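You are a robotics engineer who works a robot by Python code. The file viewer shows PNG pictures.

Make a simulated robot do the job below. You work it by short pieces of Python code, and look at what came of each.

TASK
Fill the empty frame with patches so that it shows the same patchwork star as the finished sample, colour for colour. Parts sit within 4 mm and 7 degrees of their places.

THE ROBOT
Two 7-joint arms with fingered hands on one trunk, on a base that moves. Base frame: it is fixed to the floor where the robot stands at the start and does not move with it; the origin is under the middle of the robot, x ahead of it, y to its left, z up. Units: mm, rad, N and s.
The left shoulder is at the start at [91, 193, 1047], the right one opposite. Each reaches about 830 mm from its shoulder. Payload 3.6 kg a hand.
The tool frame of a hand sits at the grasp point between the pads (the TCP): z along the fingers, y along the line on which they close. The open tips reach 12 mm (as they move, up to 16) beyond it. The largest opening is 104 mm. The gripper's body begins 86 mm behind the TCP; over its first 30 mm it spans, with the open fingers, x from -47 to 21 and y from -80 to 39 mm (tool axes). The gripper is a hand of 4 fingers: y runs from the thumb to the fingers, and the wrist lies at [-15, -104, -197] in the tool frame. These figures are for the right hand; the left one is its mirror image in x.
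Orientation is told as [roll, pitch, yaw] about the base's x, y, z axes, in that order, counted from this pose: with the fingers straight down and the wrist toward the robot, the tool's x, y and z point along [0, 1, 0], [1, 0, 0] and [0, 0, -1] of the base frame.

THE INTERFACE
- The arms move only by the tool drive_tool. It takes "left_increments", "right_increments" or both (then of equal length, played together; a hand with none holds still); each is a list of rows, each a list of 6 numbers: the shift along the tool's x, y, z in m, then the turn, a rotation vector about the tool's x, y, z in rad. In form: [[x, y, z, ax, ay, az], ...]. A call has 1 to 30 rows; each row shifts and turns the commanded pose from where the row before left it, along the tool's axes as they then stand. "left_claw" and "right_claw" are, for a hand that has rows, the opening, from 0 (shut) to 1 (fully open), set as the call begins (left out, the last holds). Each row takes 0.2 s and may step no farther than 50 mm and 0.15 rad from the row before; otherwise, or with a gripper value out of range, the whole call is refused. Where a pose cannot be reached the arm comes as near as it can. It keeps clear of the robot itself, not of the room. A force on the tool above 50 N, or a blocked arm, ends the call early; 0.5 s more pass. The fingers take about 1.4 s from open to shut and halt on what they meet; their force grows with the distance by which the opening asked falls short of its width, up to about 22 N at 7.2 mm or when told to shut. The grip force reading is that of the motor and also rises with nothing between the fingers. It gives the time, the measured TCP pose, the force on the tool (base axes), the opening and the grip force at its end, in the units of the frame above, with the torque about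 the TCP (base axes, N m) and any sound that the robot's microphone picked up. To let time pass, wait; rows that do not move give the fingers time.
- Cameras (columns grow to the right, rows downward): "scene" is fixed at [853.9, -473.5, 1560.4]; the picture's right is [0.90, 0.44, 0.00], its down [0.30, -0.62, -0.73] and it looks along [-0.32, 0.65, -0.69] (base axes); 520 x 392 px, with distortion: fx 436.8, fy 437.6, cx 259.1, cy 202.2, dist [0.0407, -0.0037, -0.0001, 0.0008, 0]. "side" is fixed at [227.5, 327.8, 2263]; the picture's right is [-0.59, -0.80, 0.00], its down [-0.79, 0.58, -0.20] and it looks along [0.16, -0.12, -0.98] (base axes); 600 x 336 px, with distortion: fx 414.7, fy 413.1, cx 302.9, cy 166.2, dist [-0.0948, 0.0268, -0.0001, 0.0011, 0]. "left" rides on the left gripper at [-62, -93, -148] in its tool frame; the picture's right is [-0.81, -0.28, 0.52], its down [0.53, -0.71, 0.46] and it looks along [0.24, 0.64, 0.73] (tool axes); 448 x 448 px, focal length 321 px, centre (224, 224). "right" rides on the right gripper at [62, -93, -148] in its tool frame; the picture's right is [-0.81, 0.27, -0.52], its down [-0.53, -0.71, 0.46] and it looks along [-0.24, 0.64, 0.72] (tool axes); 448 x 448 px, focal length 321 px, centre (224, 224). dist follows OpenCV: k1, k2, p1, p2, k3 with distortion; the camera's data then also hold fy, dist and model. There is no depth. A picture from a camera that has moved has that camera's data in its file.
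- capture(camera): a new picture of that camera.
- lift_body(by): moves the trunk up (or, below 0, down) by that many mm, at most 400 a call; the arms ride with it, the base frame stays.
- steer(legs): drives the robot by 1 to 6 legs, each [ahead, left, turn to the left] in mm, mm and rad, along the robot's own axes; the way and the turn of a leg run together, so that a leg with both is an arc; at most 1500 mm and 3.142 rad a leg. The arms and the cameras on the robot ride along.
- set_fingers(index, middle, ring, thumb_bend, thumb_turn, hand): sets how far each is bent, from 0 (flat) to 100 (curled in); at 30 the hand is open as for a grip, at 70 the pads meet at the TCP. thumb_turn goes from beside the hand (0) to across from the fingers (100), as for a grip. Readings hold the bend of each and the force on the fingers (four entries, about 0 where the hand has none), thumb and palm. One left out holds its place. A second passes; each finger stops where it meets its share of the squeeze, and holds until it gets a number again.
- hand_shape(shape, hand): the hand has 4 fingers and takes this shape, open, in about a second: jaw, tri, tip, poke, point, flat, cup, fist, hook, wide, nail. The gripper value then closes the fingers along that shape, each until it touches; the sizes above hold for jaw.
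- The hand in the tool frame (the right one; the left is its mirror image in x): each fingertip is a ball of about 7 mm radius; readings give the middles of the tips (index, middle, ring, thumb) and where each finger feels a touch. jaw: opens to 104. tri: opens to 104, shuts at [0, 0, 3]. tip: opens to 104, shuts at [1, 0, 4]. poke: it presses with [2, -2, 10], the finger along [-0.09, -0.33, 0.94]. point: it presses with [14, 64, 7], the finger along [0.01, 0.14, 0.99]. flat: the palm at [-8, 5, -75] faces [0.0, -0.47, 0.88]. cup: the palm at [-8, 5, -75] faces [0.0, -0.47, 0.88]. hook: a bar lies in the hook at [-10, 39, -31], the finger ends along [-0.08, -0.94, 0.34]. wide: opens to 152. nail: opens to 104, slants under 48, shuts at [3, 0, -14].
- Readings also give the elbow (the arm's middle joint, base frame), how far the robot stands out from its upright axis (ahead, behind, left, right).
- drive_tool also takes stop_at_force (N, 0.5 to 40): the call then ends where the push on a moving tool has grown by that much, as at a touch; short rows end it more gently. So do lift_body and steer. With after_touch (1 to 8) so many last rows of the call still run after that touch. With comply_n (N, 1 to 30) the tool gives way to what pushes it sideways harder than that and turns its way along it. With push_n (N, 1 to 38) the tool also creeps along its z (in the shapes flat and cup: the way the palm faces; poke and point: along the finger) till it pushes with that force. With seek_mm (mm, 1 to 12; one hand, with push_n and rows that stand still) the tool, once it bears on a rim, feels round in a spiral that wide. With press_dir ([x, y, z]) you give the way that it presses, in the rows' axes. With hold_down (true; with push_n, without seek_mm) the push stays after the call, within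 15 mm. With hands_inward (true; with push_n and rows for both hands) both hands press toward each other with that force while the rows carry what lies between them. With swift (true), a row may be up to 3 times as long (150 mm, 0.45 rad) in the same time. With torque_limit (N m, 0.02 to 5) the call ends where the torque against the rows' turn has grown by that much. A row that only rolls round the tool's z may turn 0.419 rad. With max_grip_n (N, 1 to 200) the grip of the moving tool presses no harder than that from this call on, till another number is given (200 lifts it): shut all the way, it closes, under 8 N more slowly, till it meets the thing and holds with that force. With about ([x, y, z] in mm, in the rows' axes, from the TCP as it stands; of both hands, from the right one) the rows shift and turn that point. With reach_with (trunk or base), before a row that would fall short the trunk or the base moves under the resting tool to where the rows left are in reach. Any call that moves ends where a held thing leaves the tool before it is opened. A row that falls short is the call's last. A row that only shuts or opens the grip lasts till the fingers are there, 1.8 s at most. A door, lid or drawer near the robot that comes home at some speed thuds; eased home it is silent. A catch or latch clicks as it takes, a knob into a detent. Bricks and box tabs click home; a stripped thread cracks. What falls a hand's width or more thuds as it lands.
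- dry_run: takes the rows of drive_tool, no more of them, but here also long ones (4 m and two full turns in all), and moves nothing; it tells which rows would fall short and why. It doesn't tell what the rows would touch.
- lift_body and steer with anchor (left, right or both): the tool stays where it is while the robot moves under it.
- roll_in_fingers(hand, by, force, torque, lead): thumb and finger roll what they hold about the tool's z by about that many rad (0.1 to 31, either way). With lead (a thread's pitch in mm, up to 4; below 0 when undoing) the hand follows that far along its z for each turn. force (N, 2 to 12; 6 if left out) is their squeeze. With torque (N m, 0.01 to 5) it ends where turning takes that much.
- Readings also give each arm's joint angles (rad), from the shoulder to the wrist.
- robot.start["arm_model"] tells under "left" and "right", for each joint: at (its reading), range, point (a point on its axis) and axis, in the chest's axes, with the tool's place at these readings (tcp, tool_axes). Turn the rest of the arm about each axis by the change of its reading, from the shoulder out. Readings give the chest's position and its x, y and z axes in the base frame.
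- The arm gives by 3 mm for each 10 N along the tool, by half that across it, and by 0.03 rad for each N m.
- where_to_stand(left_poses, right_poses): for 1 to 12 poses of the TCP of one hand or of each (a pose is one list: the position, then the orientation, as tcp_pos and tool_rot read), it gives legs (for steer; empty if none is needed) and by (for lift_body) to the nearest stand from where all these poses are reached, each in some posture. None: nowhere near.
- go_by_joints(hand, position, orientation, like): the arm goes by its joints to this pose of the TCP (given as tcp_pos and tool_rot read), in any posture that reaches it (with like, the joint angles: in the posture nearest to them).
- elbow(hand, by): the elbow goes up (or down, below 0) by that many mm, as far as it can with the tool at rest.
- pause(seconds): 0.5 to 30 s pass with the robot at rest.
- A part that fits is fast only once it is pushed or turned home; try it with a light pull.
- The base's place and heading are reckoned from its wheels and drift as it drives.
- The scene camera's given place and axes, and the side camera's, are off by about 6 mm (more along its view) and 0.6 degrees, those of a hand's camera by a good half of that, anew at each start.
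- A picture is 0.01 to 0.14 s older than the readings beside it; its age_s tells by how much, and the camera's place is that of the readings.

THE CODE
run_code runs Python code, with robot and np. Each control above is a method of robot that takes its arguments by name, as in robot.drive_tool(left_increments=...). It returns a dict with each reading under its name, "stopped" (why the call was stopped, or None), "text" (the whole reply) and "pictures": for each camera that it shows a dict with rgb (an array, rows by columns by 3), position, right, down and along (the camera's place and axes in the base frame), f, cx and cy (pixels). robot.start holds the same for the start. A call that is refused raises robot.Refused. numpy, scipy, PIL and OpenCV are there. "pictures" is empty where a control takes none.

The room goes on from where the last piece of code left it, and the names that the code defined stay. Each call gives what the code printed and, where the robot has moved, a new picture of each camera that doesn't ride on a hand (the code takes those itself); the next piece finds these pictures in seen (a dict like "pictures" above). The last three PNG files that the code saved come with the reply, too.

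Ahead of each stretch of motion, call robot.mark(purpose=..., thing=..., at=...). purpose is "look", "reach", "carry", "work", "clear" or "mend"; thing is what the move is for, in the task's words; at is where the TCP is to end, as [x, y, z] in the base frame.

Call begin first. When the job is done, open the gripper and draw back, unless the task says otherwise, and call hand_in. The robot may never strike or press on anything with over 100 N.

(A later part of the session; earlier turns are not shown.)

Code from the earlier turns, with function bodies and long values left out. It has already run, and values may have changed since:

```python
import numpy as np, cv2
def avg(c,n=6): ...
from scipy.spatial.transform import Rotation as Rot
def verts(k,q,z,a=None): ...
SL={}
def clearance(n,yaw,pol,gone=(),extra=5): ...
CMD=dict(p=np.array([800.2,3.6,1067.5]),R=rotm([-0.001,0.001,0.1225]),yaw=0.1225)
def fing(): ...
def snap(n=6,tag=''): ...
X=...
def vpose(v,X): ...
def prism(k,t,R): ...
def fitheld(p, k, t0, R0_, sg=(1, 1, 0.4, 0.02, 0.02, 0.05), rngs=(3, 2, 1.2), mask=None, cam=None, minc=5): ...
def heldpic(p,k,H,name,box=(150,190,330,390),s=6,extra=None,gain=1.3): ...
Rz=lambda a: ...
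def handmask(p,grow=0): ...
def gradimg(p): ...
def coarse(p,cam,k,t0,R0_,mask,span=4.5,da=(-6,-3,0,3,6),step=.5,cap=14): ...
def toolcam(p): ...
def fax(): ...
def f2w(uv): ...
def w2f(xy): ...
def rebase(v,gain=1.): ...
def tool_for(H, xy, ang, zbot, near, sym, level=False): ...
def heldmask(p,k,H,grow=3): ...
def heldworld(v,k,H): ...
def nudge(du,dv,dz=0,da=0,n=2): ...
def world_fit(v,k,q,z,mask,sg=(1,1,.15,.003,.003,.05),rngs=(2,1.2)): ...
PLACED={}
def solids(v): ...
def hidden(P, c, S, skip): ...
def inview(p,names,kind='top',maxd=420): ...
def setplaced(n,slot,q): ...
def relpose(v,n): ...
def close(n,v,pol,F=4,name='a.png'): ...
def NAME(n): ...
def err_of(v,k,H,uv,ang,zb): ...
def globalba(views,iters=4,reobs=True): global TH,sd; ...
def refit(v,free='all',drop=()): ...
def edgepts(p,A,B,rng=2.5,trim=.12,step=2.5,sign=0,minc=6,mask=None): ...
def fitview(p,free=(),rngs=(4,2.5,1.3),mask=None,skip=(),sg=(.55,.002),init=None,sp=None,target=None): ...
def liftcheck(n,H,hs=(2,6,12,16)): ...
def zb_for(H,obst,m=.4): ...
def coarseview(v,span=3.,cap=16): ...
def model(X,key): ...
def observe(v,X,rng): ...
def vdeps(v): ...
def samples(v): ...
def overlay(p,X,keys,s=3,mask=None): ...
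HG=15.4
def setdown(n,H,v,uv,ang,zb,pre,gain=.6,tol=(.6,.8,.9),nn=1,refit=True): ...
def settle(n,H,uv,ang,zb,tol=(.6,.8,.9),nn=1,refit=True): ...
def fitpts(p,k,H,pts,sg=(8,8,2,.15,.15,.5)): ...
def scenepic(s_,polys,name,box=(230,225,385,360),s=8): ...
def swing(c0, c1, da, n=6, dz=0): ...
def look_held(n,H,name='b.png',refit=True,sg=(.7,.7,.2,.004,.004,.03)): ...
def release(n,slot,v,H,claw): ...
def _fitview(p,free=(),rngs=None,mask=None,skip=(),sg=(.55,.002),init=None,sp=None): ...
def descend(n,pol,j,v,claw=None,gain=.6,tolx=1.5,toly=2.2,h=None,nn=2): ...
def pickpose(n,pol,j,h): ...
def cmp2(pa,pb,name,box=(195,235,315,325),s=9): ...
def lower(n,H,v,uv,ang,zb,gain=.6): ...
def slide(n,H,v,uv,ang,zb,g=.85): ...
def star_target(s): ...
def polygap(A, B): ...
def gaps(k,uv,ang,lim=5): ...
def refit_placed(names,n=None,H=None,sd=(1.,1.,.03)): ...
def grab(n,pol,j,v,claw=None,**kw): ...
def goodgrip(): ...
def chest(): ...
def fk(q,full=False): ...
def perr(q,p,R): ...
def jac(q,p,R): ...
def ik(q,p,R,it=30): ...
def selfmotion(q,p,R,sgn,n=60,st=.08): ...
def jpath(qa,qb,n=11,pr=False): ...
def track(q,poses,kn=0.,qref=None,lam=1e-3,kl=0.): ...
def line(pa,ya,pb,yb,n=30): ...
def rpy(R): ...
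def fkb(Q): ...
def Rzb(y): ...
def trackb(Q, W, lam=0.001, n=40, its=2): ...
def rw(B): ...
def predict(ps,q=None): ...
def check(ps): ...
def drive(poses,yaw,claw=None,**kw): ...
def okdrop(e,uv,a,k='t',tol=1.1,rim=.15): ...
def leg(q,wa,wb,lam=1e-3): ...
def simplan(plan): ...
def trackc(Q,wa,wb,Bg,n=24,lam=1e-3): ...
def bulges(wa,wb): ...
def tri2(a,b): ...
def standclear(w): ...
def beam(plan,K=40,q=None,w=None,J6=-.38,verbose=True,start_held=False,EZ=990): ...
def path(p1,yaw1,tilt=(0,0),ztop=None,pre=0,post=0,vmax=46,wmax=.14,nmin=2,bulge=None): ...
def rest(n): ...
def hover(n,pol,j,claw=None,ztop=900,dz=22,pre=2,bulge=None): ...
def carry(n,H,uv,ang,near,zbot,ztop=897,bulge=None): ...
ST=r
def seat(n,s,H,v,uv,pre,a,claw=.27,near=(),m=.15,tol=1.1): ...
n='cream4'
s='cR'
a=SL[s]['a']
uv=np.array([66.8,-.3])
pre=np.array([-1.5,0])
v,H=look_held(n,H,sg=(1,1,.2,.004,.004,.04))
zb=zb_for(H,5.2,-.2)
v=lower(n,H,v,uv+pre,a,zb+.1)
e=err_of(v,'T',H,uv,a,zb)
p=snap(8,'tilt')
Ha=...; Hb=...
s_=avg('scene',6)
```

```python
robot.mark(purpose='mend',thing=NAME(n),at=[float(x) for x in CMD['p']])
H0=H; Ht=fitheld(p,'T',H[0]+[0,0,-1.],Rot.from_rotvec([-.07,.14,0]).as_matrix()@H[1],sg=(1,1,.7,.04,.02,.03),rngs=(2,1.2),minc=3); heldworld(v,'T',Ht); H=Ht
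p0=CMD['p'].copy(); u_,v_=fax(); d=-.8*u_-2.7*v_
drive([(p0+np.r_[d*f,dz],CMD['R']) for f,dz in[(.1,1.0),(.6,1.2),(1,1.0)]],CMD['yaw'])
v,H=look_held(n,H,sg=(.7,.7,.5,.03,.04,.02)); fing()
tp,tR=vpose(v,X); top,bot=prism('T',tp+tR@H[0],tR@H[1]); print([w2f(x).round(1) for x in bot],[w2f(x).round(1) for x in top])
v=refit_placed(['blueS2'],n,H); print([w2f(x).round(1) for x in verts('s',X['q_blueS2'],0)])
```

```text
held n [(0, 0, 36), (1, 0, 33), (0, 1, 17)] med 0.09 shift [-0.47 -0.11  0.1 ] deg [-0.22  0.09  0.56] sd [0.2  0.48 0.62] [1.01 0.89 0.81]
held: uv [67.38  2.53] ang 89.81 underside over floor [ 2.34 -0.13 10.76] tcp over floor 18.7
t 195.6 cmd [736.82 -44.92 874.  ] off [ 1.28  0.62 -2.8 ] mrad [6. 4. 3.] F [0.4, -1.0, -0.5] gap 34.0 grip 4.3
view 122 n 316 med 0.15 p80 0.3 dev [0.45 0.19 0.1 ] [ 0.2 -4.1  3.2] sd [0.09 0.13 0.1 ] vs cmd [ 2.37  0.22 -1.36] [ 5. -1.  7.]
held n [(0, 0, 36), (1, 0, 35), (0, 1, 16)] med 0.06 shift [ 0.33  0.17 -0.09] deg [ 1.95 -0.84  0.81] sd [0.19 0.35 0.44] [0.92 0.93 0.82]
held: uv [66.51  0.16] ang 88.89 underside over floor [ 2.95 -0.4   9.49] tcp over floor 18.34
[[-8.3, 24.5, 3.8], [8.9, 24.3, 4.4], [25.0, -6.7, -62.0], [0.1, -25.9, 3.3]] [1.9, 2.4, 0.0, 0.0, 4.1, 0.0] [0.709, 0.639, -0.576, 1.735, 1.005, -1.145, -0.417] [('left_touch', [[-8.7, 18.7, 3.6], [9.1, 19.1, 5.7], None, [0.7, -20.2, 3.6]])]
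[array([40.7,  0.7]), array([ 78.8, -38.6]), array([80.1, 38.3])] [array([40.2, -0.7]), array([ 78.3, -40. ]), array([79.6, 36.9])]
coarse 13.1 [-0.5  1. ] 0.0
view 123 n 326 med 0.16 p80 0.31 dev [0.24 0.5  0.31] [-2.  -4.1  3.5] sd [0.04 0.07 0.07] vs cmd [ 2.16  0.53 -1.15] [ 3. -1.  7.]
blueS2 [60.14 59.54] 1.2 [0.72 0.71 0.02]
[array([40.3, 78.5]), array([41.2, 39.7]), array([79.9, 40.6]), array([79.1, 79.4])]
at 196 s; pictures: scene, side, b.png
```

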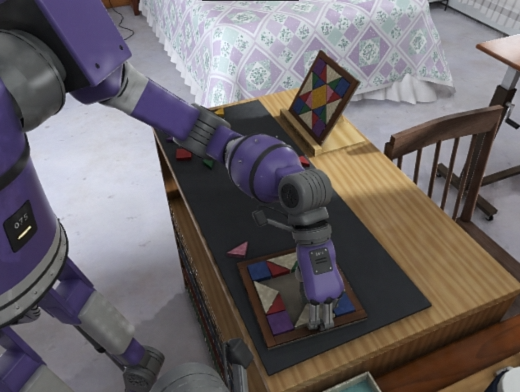

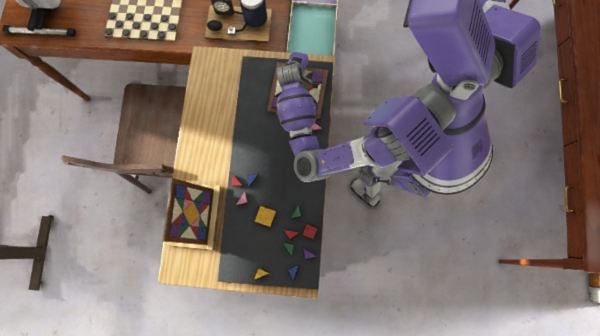

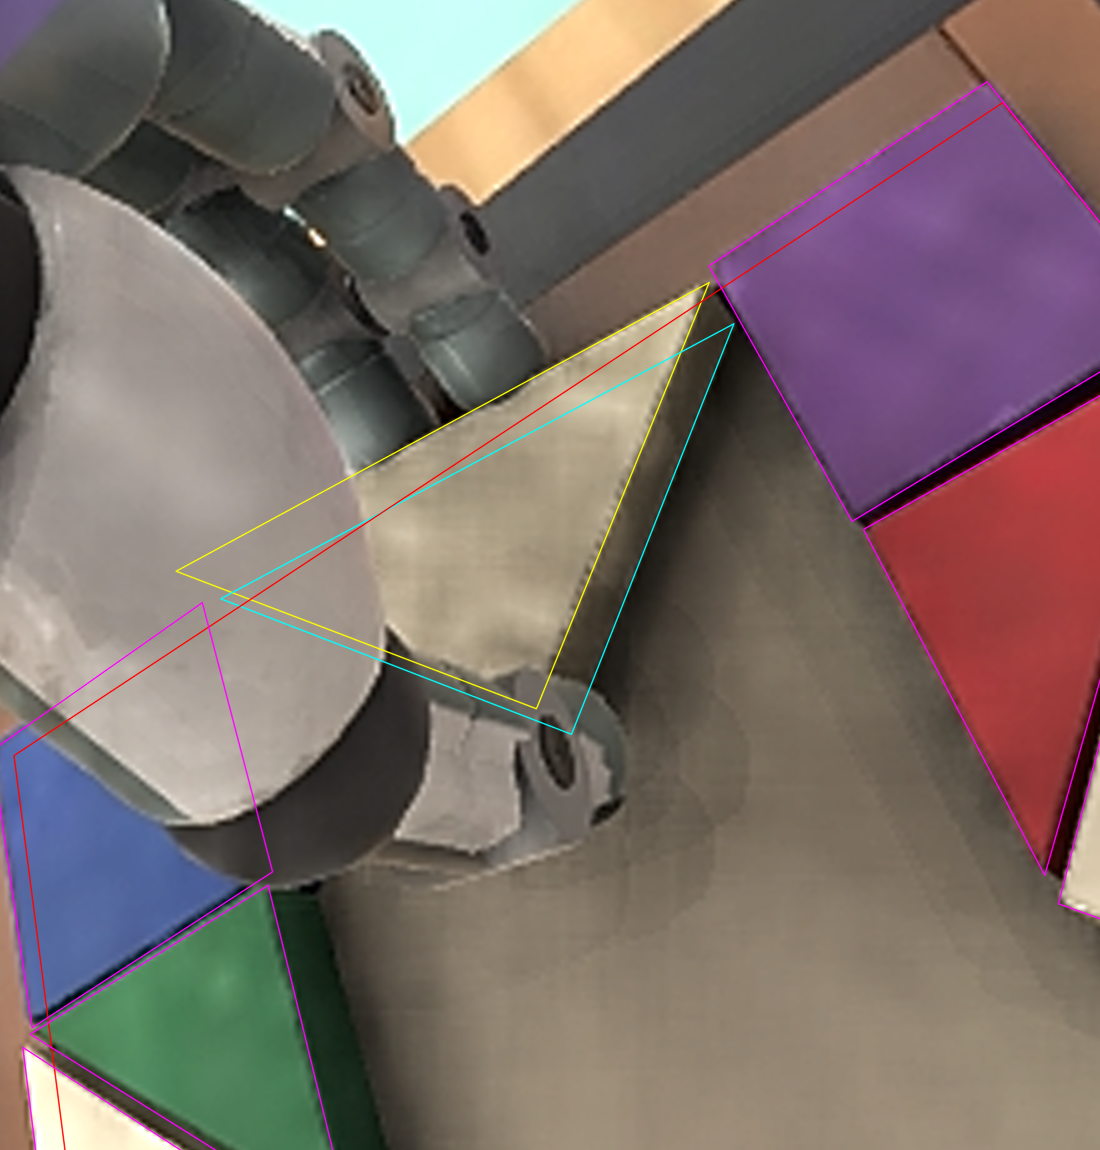

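```python
nudge(-.6,-.1,0,1.0,n=2)
v,H=look_held(n,H,sg=(.5,.5,.3,.02,.02,.015)); print(ST['left_ft_force'])
tp,tR=vpose(v,X); top,bot=prism('T',tp+tR@H[0],tR@H[1]); Bq=np.array([w2f(x) for x in bot]); print(Bq)
if Bq[:,0].max()<79.7 and Bq[2,1]<39.3:
    v=release(n,s,v,H,.45); v=refit_placed(['blueS2','purple2',n])
```

```text
t 196.3 cmd [736.33 -44.56 874.  ] off [ 0.67 -0.24 -1.4 ] mrad [ 4.  3. -1.] F [0.6, 0.4, 0.7] gap 34.0 grip 4.2
view 124 n 318 med 0.16 p80 0.29 dev [ 0.95  0.22 -0.08] [-0.2 -4.   5.6] sd [0.09 0.12 0.1 ] vs cmd [ 1.92 -0.62 -1.  ] [ 3. -1.  4.]
held n [(0, 0, 35), (1, 0, 35), (0, 1, 16)] med 0.08 shift [ 0.1  -0.02 -0.  ] deg [ 0.11 -0.38 -0.1 ] sd [0.15 0.23 0.27] [0.66 0.66 0.55]
held: uv [66.15 -0.77] ang 89.88 underside over floor [3.31 0.25 9.55] tcp over floor 18.7
[0.6, 0.4, 0.7]
[[ 40.32  -0.65]
 [ 79.08 -39.34]
 [ 79.06  37.68]]
t 197.6 cmd [736.33 -44.56 874.  ] off [ 0.47 -0.14 -1.5 ] mrad [ 4.  3. -1.] F [0.8, 0.2, -0.5] gap 45.1 grip 0.1
coarse 17.0 [0. 0.] 0.0
view 125 n 395 med 0.17 p80 0.34 dev [ 0.98  0.3  -0.02] [-0.2 -2.8  5.8] sd [0.09 0.12 0.1 ] vs cmd [ 1.78 -0.48 -1.05] [3. 0. 4.]
PLACED cream4 cR [65.89 -0.85] off [-0.78 -0.85] 0.3 [0.11 0.2  0.01] [0.1, 0.3, 0.0, 0.0, 0.1, 0.1]
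coarse 13.1 [ 0.5 -0.5] 0.0
coarse 13.5 [-0.5  0. ] 0.0
coarse 17.1 [ 0.  -0.5] 0.0
view 126 n 397 med 0.17 p80 0.33 dev [ 0.97  0.29 -0.02] [-0.2 -2.9  5.6] sd [0.1  0.13 0.1 ] vs cmd [ 0.35 -0.11 -0.21] [ 1. -0.  1.]
blueS2 [60.14 59.52] 1.2 [0.72 0.71 0.02]
purple2 [ 60.57 -60.42] 0.1 [0.14 0.13 0.01]
cream4 [65.89 -0.87] 0.2 [0.12 0.21 0.01]
at 198 s; pictures: scene, side, b.png, c.png
```

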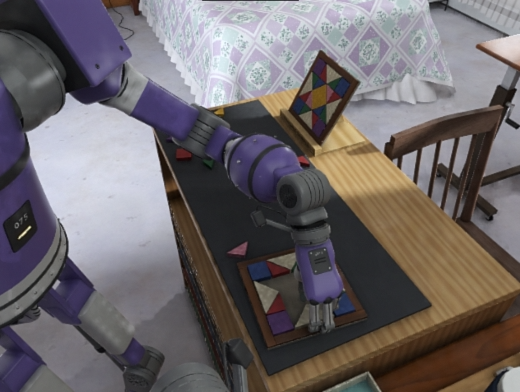

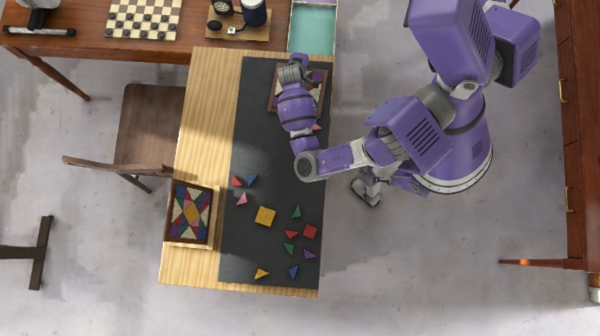

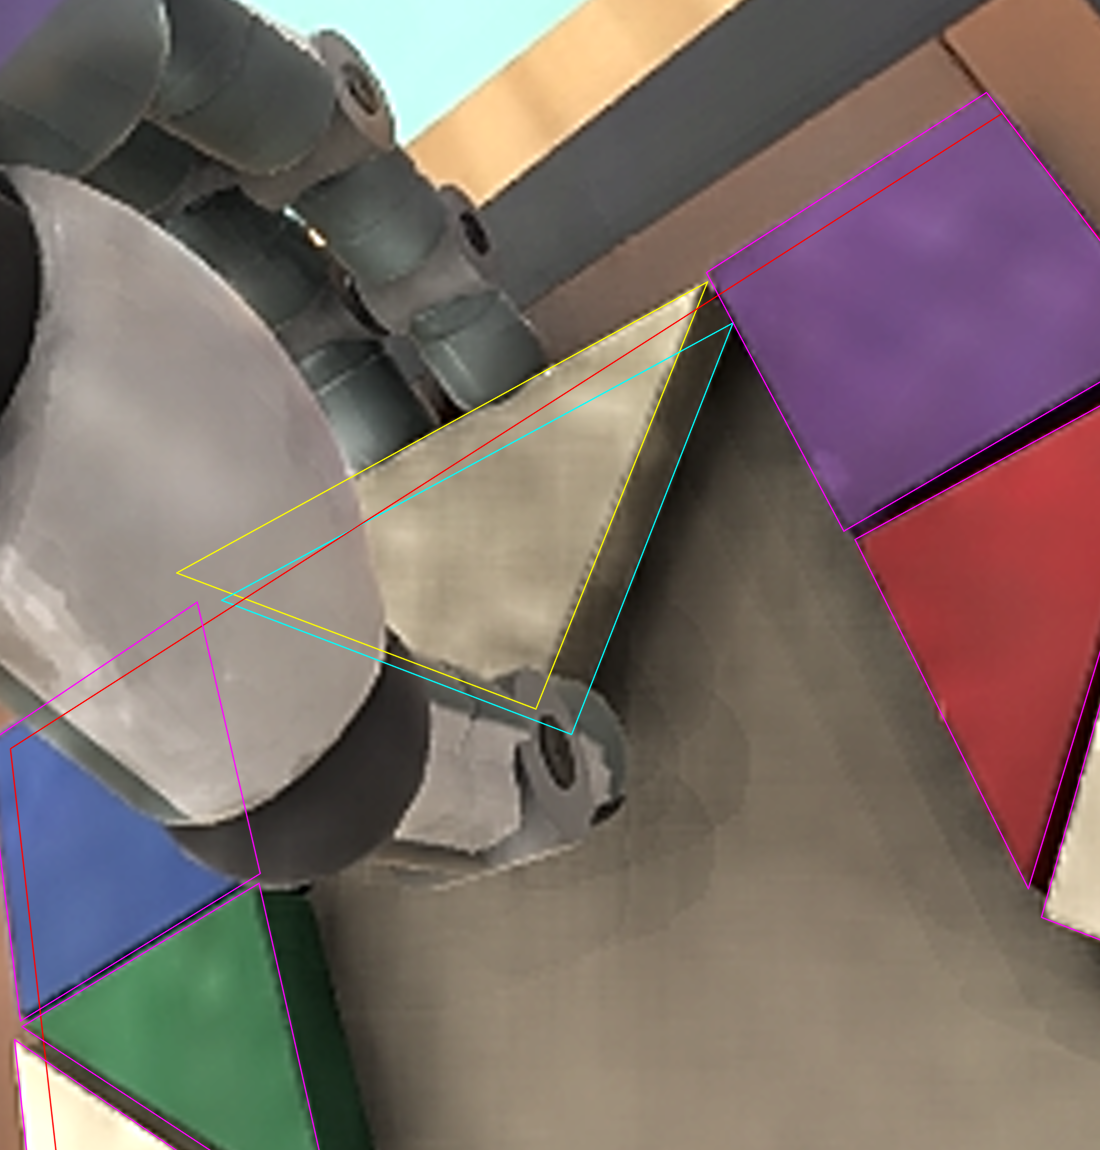

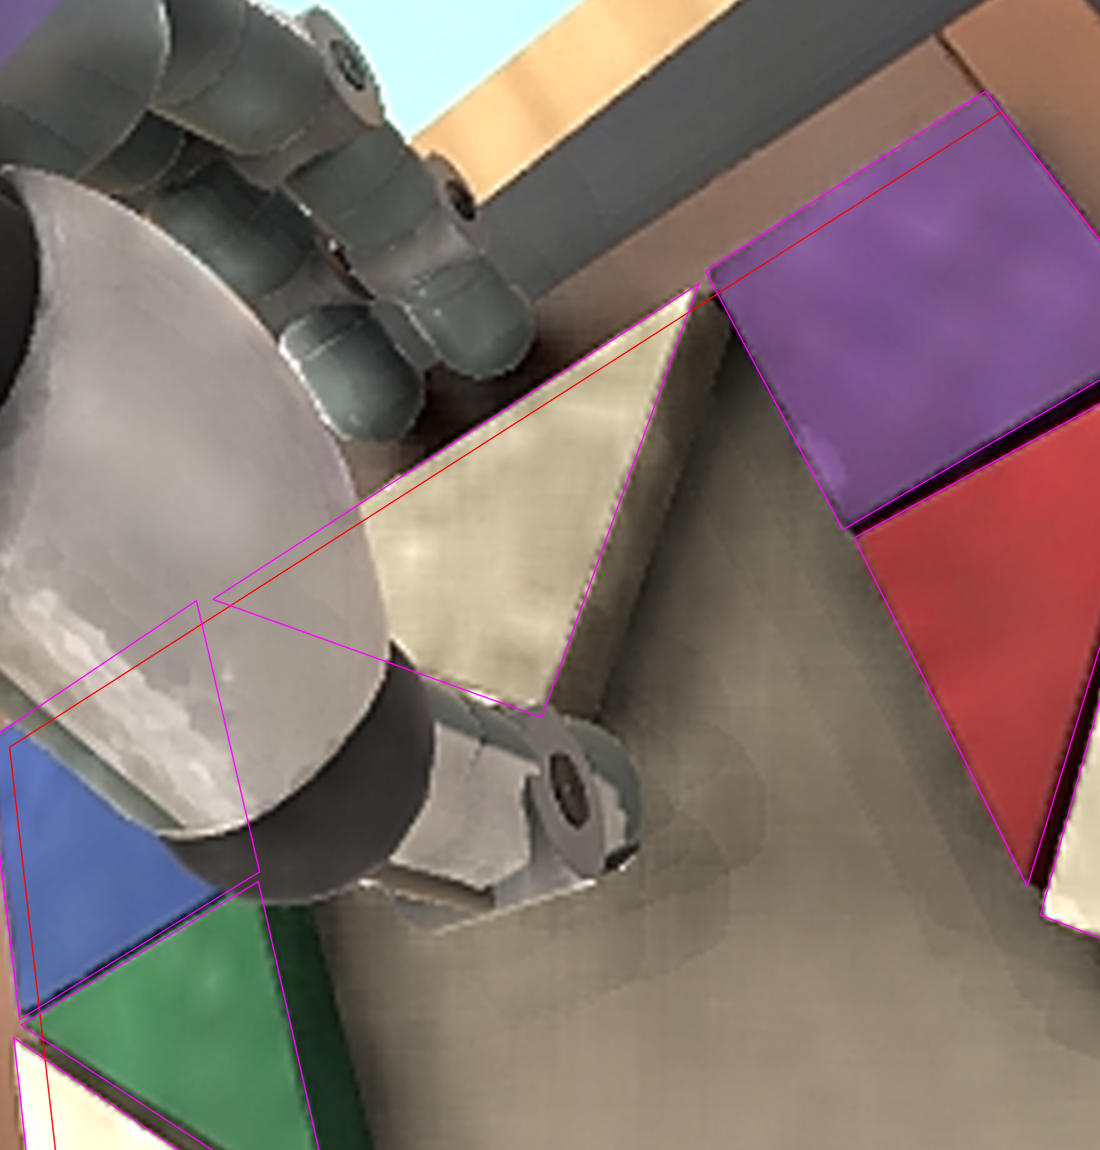

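```python
n='green4'; print(clearance(n,pickpose(n,1,0,HG)[1],1,gone=tuple(PLACED)))
v=hover(n,1,0)
```

```text
(np.float64(17.5), 'red4')
cost 21.8 ['green4', 'green2', 'red4']
bulge [-0.  -0.   0.  -0.3] rows 28
predicted [-0.69  0.23  1.09  2.09  0.48 -1.11  0.77] margin 0.15 max j6 -0.83 max step 0.1
t 203.6 cmd [260.06 353.5  885.62] off [0.04 1.2  2.78] mrad [-5.  1. -6.] F [-0.5, -0.1, 0.3] gap 45.6 grip 0.1
coarse 10.1 [0. 0.] 0.0
held n [(0, 0, 25), (1, 0, 24), (0, 1, 32)] med 0.12 shift [-0.78 -0.12 -0.  ] deg [0.   0.   0.58] sd [0.11 0.07 0.01] [0.06 0.06 0.23]
far view 127 vs cmd [0.48 1.79 2.62] [-3.  0. -7.]
green4 [259.71 356.15  -1.62] in tool [ 0.91  0.88 29.03] [-0.665, 0.218, 1.107, 2.089, 0.492, -1.127, 0.731] [60.3, 24.4, 1088.1]
at 204 s; pictures: scene, side, a.png
```

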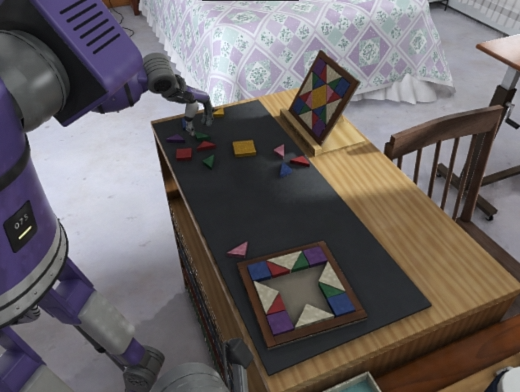

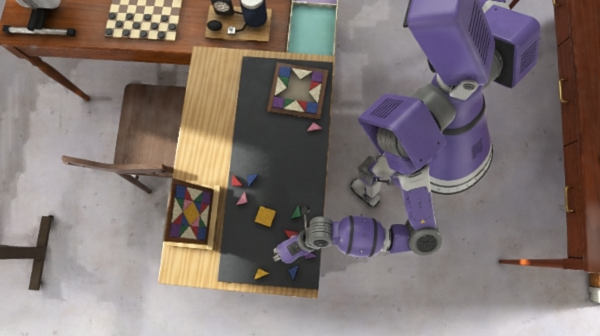

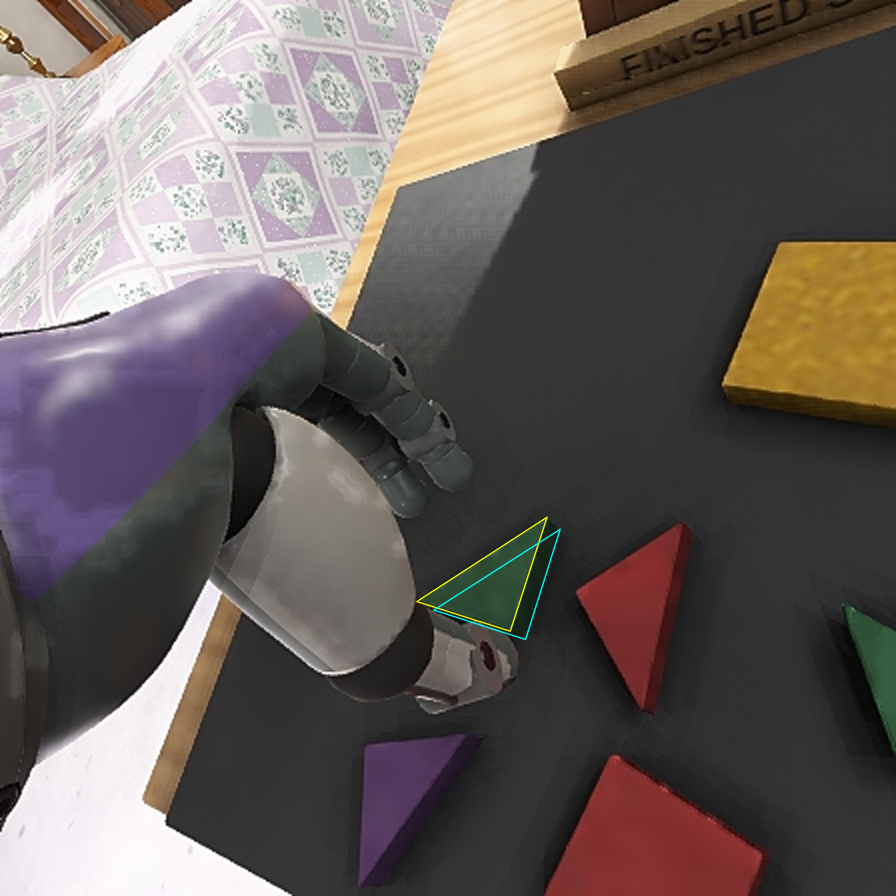

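```python
v,H=grab(n,1,0,v,claw=.36,gain=.9,tolx=.9); print(goodgrip(),prism('t',*H)[0][0])
```

```text
t 205.1 cmd [259.3  353.37 863.92] off [-1.5   1.63 -1.82] mrad [5. 5. 1.] F [0.5, 0.3, -0.7] gap 39.3 grip 0.1
coarse 10.6 [ 0.  -0.5] 0.0
held n [(0, 0, 27), (1, 0, 26), (0, 1, 27)] med 0.07 shift [-0.43 -0.36 -0.  ] deg [ 0.    0.   -0.07] sd [0.11 0.07 0.01] [0.06 0.06 0.25]
far view 128 vs cmd [-0.38  1.   -0.86] [ 6.  4. -1.]
  patch in tool [-0.3   0.92  3.86] err [-0.9  -1.88 -0.56] [0.0, 0.1, 0.0, 0.0, 0.0, 0.0]
t 205.6 cmd [259.87 351.91 864.24] off [0.03 2.19 1.26] mrad [5. 5. 1.] F [0.2, 0.8, 0.0] gap 39.3 grip 0.0
coarse 10.6 [0.  1.5] 0.0
held n [(0, 0, 27), (1, 0, 26), (0, 1, 27)] med 0.08 shift [-0.1   0.22  0.  ] deg [ 0.    0.   -0.05] sd [0.11 0.07 0.01] [0.06 0.06 0.25]
far view 129 vs cmd [-0.31  2.18  1.3 ] [6. 5. 0.]
  patch in tool [0.56 2.84 6.35] err [-0.    0.04  1.94] [0.1, 0.0, 0.0, 0.1, 0.1, 0.0]
t 206.3 cmd [259.87 351.95 863.07] off [-1.57  0.95  1.23] mrad [5. 5. 1.] F [0.3, -0.5, -0.3] gap 39.3 grip 0.0
coarse 10.6 [ 0. -1.] 0.0
held n [(0, 0, 27), (1, 0, 26), (0, 1, 26)] med 0.08 shift [-0.4  -0.18 -0.  ] deg [-0.   -0.    0.16] sd [0.11 0.08 0.01] [0.06 0.06 0.26]
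far view 130 vs cmd [-0.7   0.64  1.66] [7. 5. 1.]
  patch in tool [0.59 3.17 5.56] err [-0.02  0.37  1.14] [0.0, 0.0, 0.0, 0.0, 0.0, 0.1]
Traceback (most recent call last):
  File "code137", line 1, in <module>
    v,H=grab(n,1,0,v,claw=.36,gain=.9,tolx=.9); print(goodgrip(),prism('t',*H)[0][0])
        ~~~~^^^^^^^^^^^^^^^^^^^^^^^^^^^^^^^^^^
  File "code90", line 6, in grab
    Image.fromarray(overlay(vcam(v,X),X,v['keys'],s=2)).save('a.png'); raise RuntimeError('not centred %s'%e)
                                                                       ^^^^^^^^^^^^^^^^^^^^^^^^^^^^^^^^^^^^^^
RuntimeError: not centred [-0.02  0.37  1.14]
at 206 s; pictures: scene, side, a.png
```

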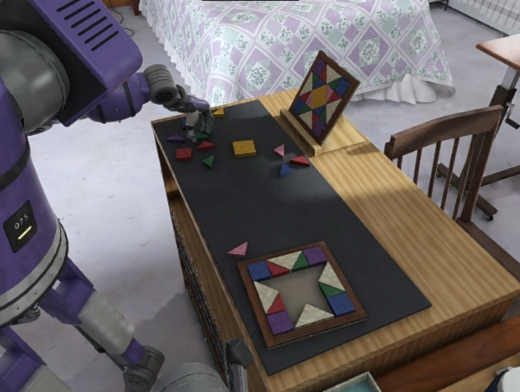

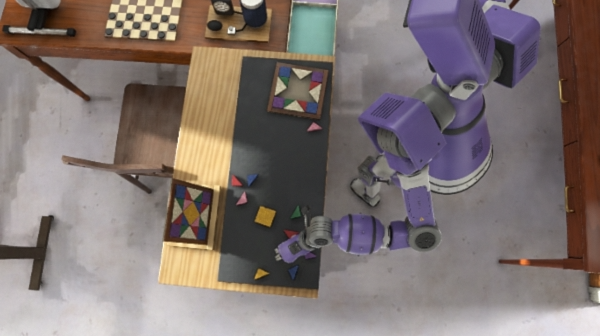

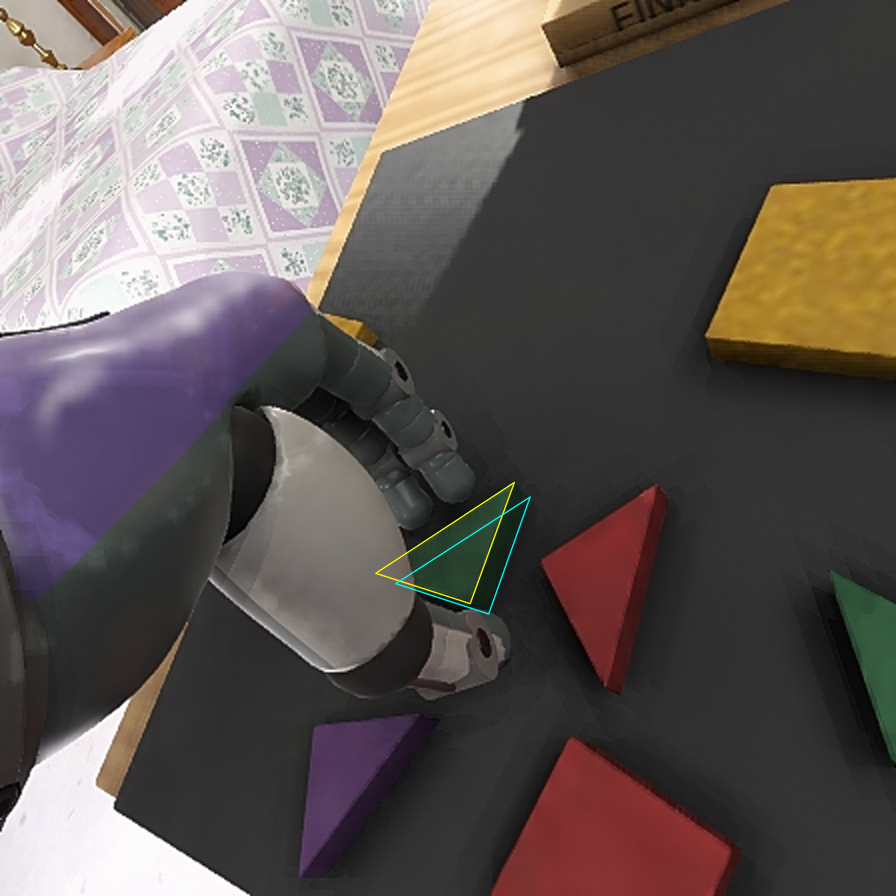

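```python
nudge(0,0,-1.0,n=1)
p=snap(4,'down '+n); v=fitview(p,free=['p_'+n],rngs=(3,2,1.3)); t,R=relpose(v,n); ax=prism('t',t,R)[0][0,0]; print(t,ax); rebase(v,.5)
if abs(ax-.2)<1.1 and t[2]<5.2:
    H=close(n,v,1); print(goodgrip(),prism('t',*H)[0][0])
```

```text
t 207.1 cmd [259.38 352.4  863.24] off [ 0.32 -0.2  -0.54] mrad [1. 1. 1.] F [0.8, 0.3, 0.3] gap 39.3 grip 0.1
coarse 10.6 [ 1.  -0.5] 0.0
held n [(0, 0, 27), (1, 0, 26), (0, 1, 27)] med 0.07 shift [-0.15  0.18  0.  ] deg [-0.   -0.   -0.18] sd [0.11 0.07 0.01] [0.06 0.06 0.25]
far view 131 vs cmd [-0.    0.28 -0.2 ] [ 2.  1. -0.]
[-0.07  2.83  3.85] -0.42996397019881527
t 208.6 cmd [259.38 352.54 863.13] off [ 0.52 -0.24 -0.33] mrad [-0.  1.  1.] F [-0.8, 0.6, 0.4] gap 24.9 grip 4.2
[[-8.8, 18.1, 4.2], [8.9, 18.9, 4.2], [25.6, -6.7, -60.2], [0.2, -19.9, 3.3]] [1.7, 1.8, 0.0, 0.0, 3.5, 0.1] [-0.621, 0.19, 1.056, 2.044, 0.415, -1.082, 0.737] [('left_touch', [[-8.7, 13.5, 4.5], [8.9, 12.9, 3.9], None, [1.7, -13.9, 3.2]])]
far view 132 vs cmd [0.21 0.21 0.01] [ 1.  0. -0.]
coarse 8.4 [0. 0.] 0.0
held n [(0, 0, 24), (1, 0, 24), (0, 1, 8)] med 0.11 shift [ 0.35  0.14 -0.  ] deg [-0.01  0.01  0.91] sd [0.16 0.18 0.15] [0.17 0.17 0.34]
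in hand [0.28 2.97 3.96]
True [  0.2  -15.04   3.84]
at 209 s; pictures: scene, side, a.png
```

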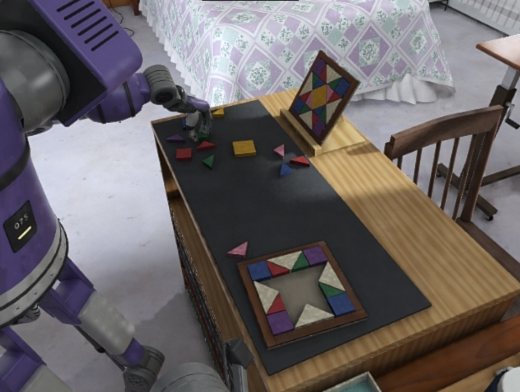

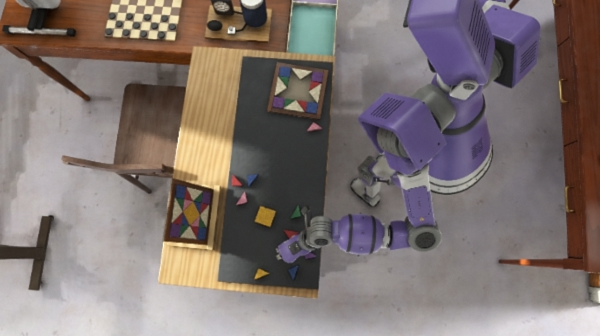

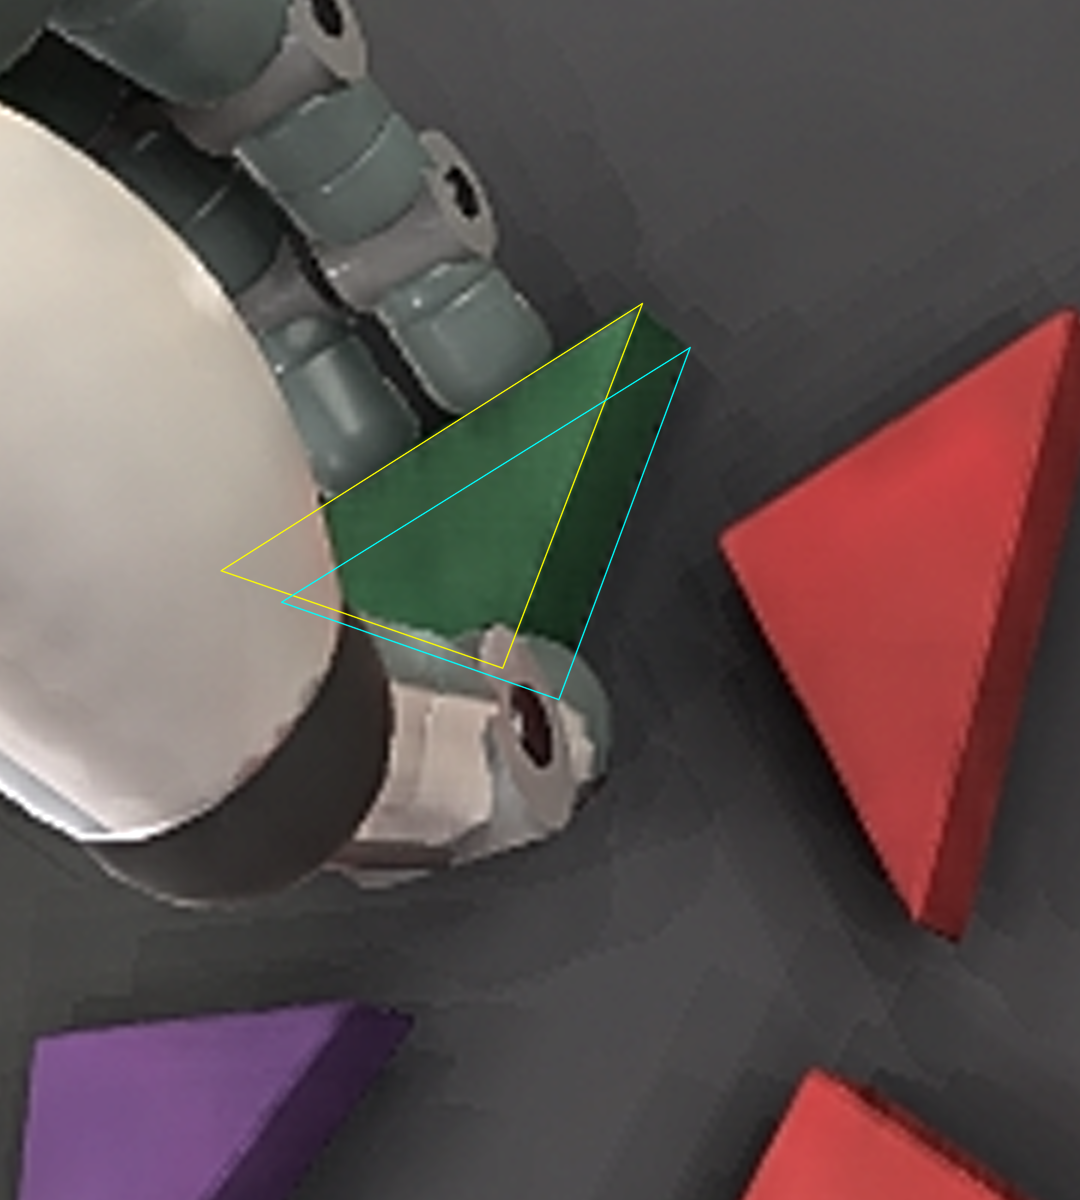

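```python
s='gR'; a=SL[s]['a']; uv=np.array([53.8,-27.75]); pre=np.array([-4.,1.6]); print(SL[s],gaps('t',uv,a),gaps('t',uv+pre,a))
carry(n,H,uv+pre,a,-1,X['z'][2]+15)
v,H=look_held(n,H,sg=(1,1,.2,.004,.004,.04)); print(H[0], err_of(v,'t',H,uv+pre,a,15),prism('t',*H)[0][0])
```

```text
{'k': 't', 'uv': array([ 53.33, -26.67]), 'a': np.float64(2.356194490192345), 'V': array([[ 40., -40.],
       [ 80., -40.],
       [ 40.,   0.]]), 'col': 'green'} {'purple2': 0.5, 'red3': 1.3, 'cream4': 0.2, 'rim': 1.1} {'purple2': 2.1, 'red3': 2.6, 'cream4': 1.9, 'rim': 5.1}
cost 17.5 ['green4', 'green2', 'red4']
bulge [40.04 44.69  0.    0.  ] rows 19
predicted [ 0.43  0.4  -0.42  2.07  0.19 -1.41  0.42] margin 0.15 max j6 -1.09 max step 0.07
t 212.9 cmd [710.65 -53.56 884.24] off [ 1.75 -0.04  0.26] mrad [-4.  2.  4.] F [-0.1, 0.1, 0.0] gap 24.8 grip 3.5
[[-8.9, 17.9, 2.9], [7.8, 17.7, 3.5], [25.3, -5.5, -62.1], [-0.9, -20.5, 2.8]] [1.5, 1.9, 0.0, 0.0, 3.6, 0.0] [0.436, 0.396, -0.415, 2.059, 0.197, -1.41, 0.422] [('left_touch', [[-9.2, 13.3, 4.7], [7.3, 12.8, 4.0], None, [0.4, -15.3, 2.1]])]
view 133 n 337 med 0.19 p80 0.33 dev [0.38 1.45 0.38] [-3.2  0.4  4.8] sd [0.09 0.07 0.13] vs cmd [3.31 1.   1.33] [-8.  2.  9.]
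held n [(0, 0, 25), (1, 0, 23), (0, 1, 9)] med 0.2 shift [-0.15 -0.18  0.02] deg [-0.07  0.07 -1.42] sd [0.16 0.21 0.2 ] [0.22 0.22 0.37]
held: uv [ 51.42 -23.41] ang -223.09 underside over floor [16.42 16.54 15.93] tcp over floor 31.27
[0.13 2.79 3.98] [-1.61 -2.78 -1.3  -1.91] [ -0.4  -15.21   3.89]
at 213 s; pictures: scene, side, b.png
```

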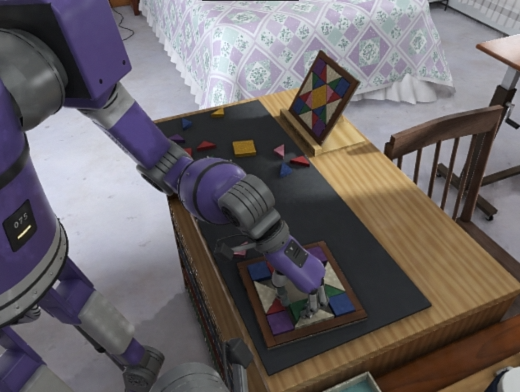

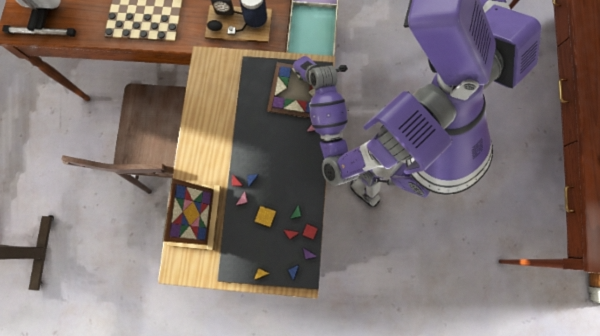

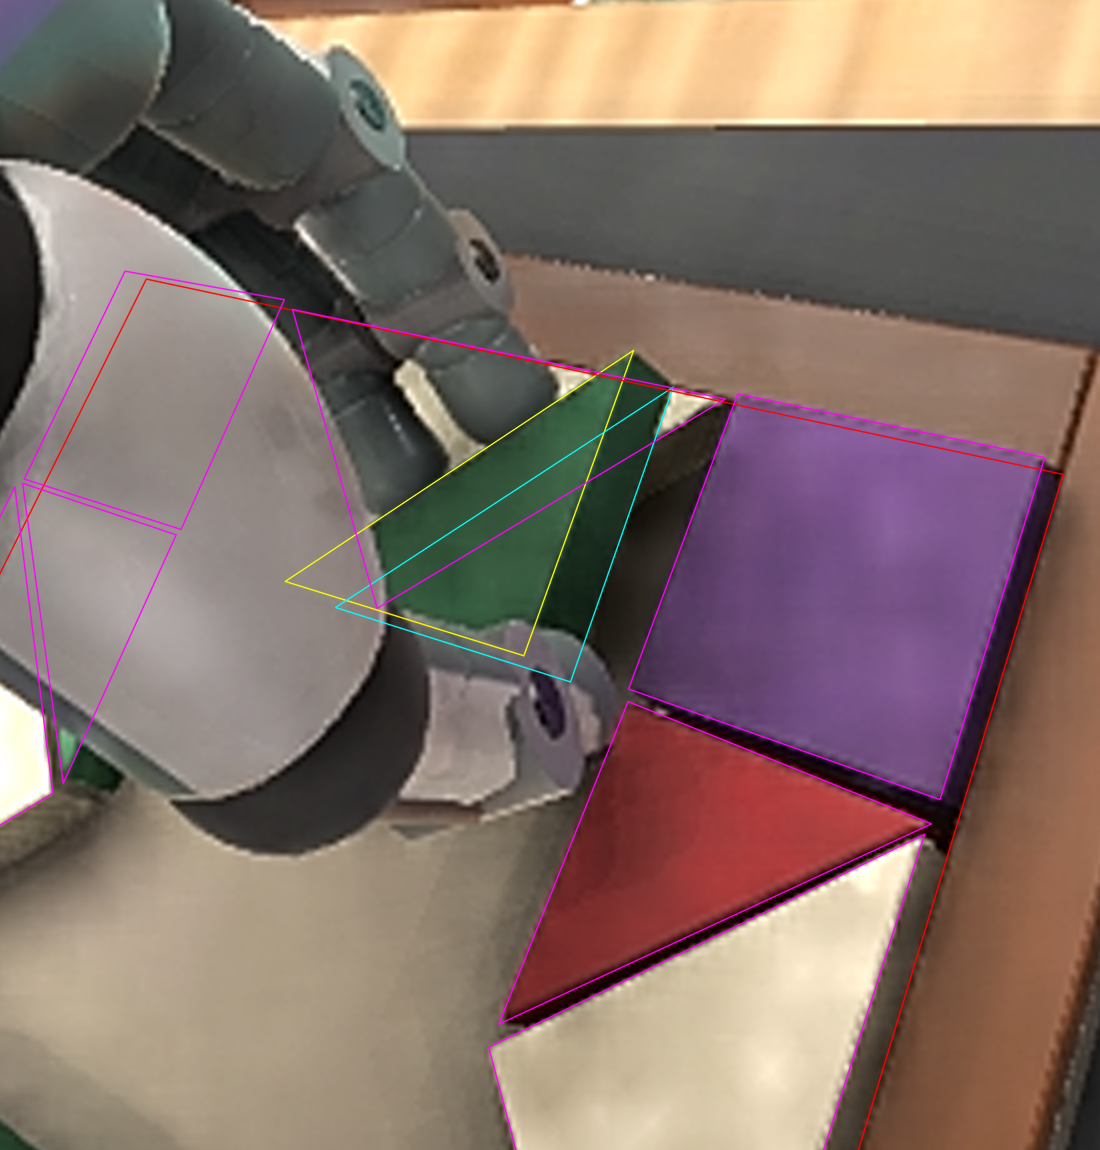

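```python
zb=zb_for(H,11,.1); print(zb)
v=lower(n,H,v,uv+pre*.9,a,zb+.1,gain=.7); print(ST['left_ft_force']); e=err_of(v,'t',H,uv,a,zb); print(e); okdrop(e,uv,a)
```

```text
9.733517250772996
t 214.3 cmd [710.99 -53.75 879.1 ] off [-2.09  0.25 -0.9 ] mrad [ 5. -4. -2.] F [0.8, -0.8, 0.9] gap 24.8 grip 3.9
view 134 n 365 med 0.18 p80 0.34 dev [1.1  1.03 0.61] [-1.6  1.1  3.5] sd [0.07 0.06 0.12] vs cmd [-0.51  0.54 -0.01] [ 3. -3.  2.]
held: uv [ 49.46 -26.25] ang 135.11 underside over floor [9.87 9.83 9.81] tcp over floor 24.79
  err [ 0.74 -0.07 -0.   -0.11] [1.6, 1.9, 0.0, 0.0, 3.8, 0.0] [[-9.4, 12.1, 4.1], [7.9, 13.1, 4.3], None, [-1.1, -15.3, 3.8]]
[0.8, -0.8, 0.9]
[ 4.34 -1.51 -0.1  -0.11]
  now {'purple2': 2.0, 'red3': 2.5, 'cream4': 2.2, 'rim': 5.4}
at 214 s; pictures: scene, side, b.png
```

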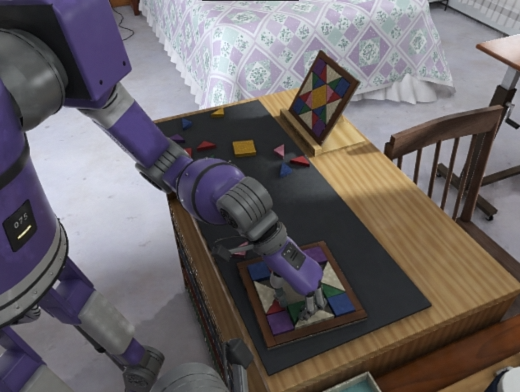

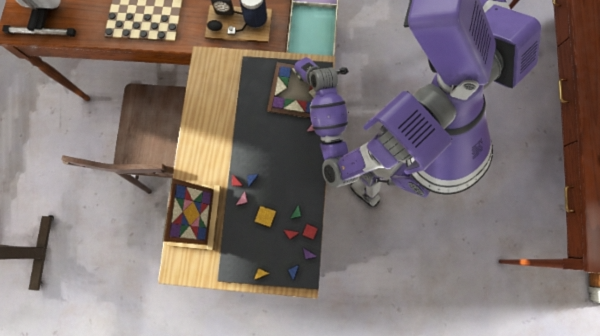

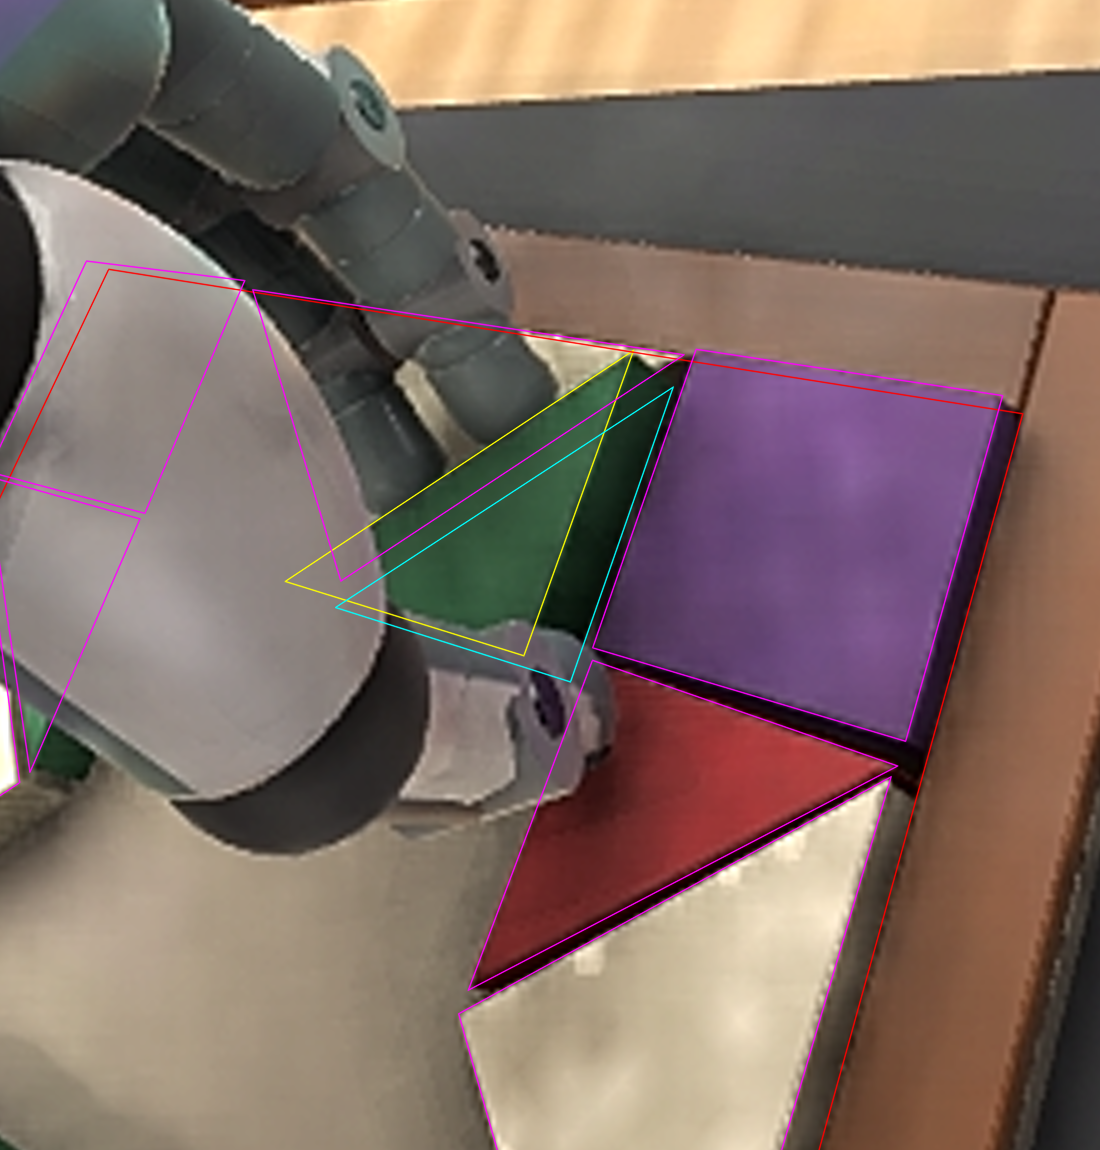

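```python
v,e=slide(n,H,v,uv,a,zb-.3,g=.95); print(ST['left_ft_force'])
if okdrop(e,uv,a,tol=1.0) and min(gaps('t',uv-e[:2],a-np.radians(e[3])).values())>-.4:
    v=release(n,s,v,H,.34); v=refit_placed(['cream4','purple2',n])
```

```text
t 215.2 cmd [712.84 -57.7  878.84] off [-0.74 -0.3  -0.84] mrad [ 5. -4. -0.] F [-1.0, 1.2, 0.7] gap 24.7 grip 3.6
view 135 n 345 med 0.19 p80 0.32 dev [0.32 0.98 1.04] [-1.1  1.1  3.4] sd [0.08 0.06 0.13] vs cmd [0.46 0.72 0.06] [ 4. -3.  4.]
held: uv [ 54.11 -26.86] ang 135.13 underside over floor [9.68 9.61 9.64] tcp over floor 24.6
  err [-0.31 -0.9  -0.21 -0.13] [1.4, 1.9, 0.0, 0.0, 5.7, 0.1] [[-8.7, 13.2, 3.7], [8.2, 13.2, 3.5], None, [-2.0, -18.3, 7.2]]
[-1.0, 1.2, 0.7]
  now {'purple2': 1.4, 'red3': 2.0, 'cream4': -0.6, 'rim': 0.8}
at 215 s; pictures: scene, side, b.png
```

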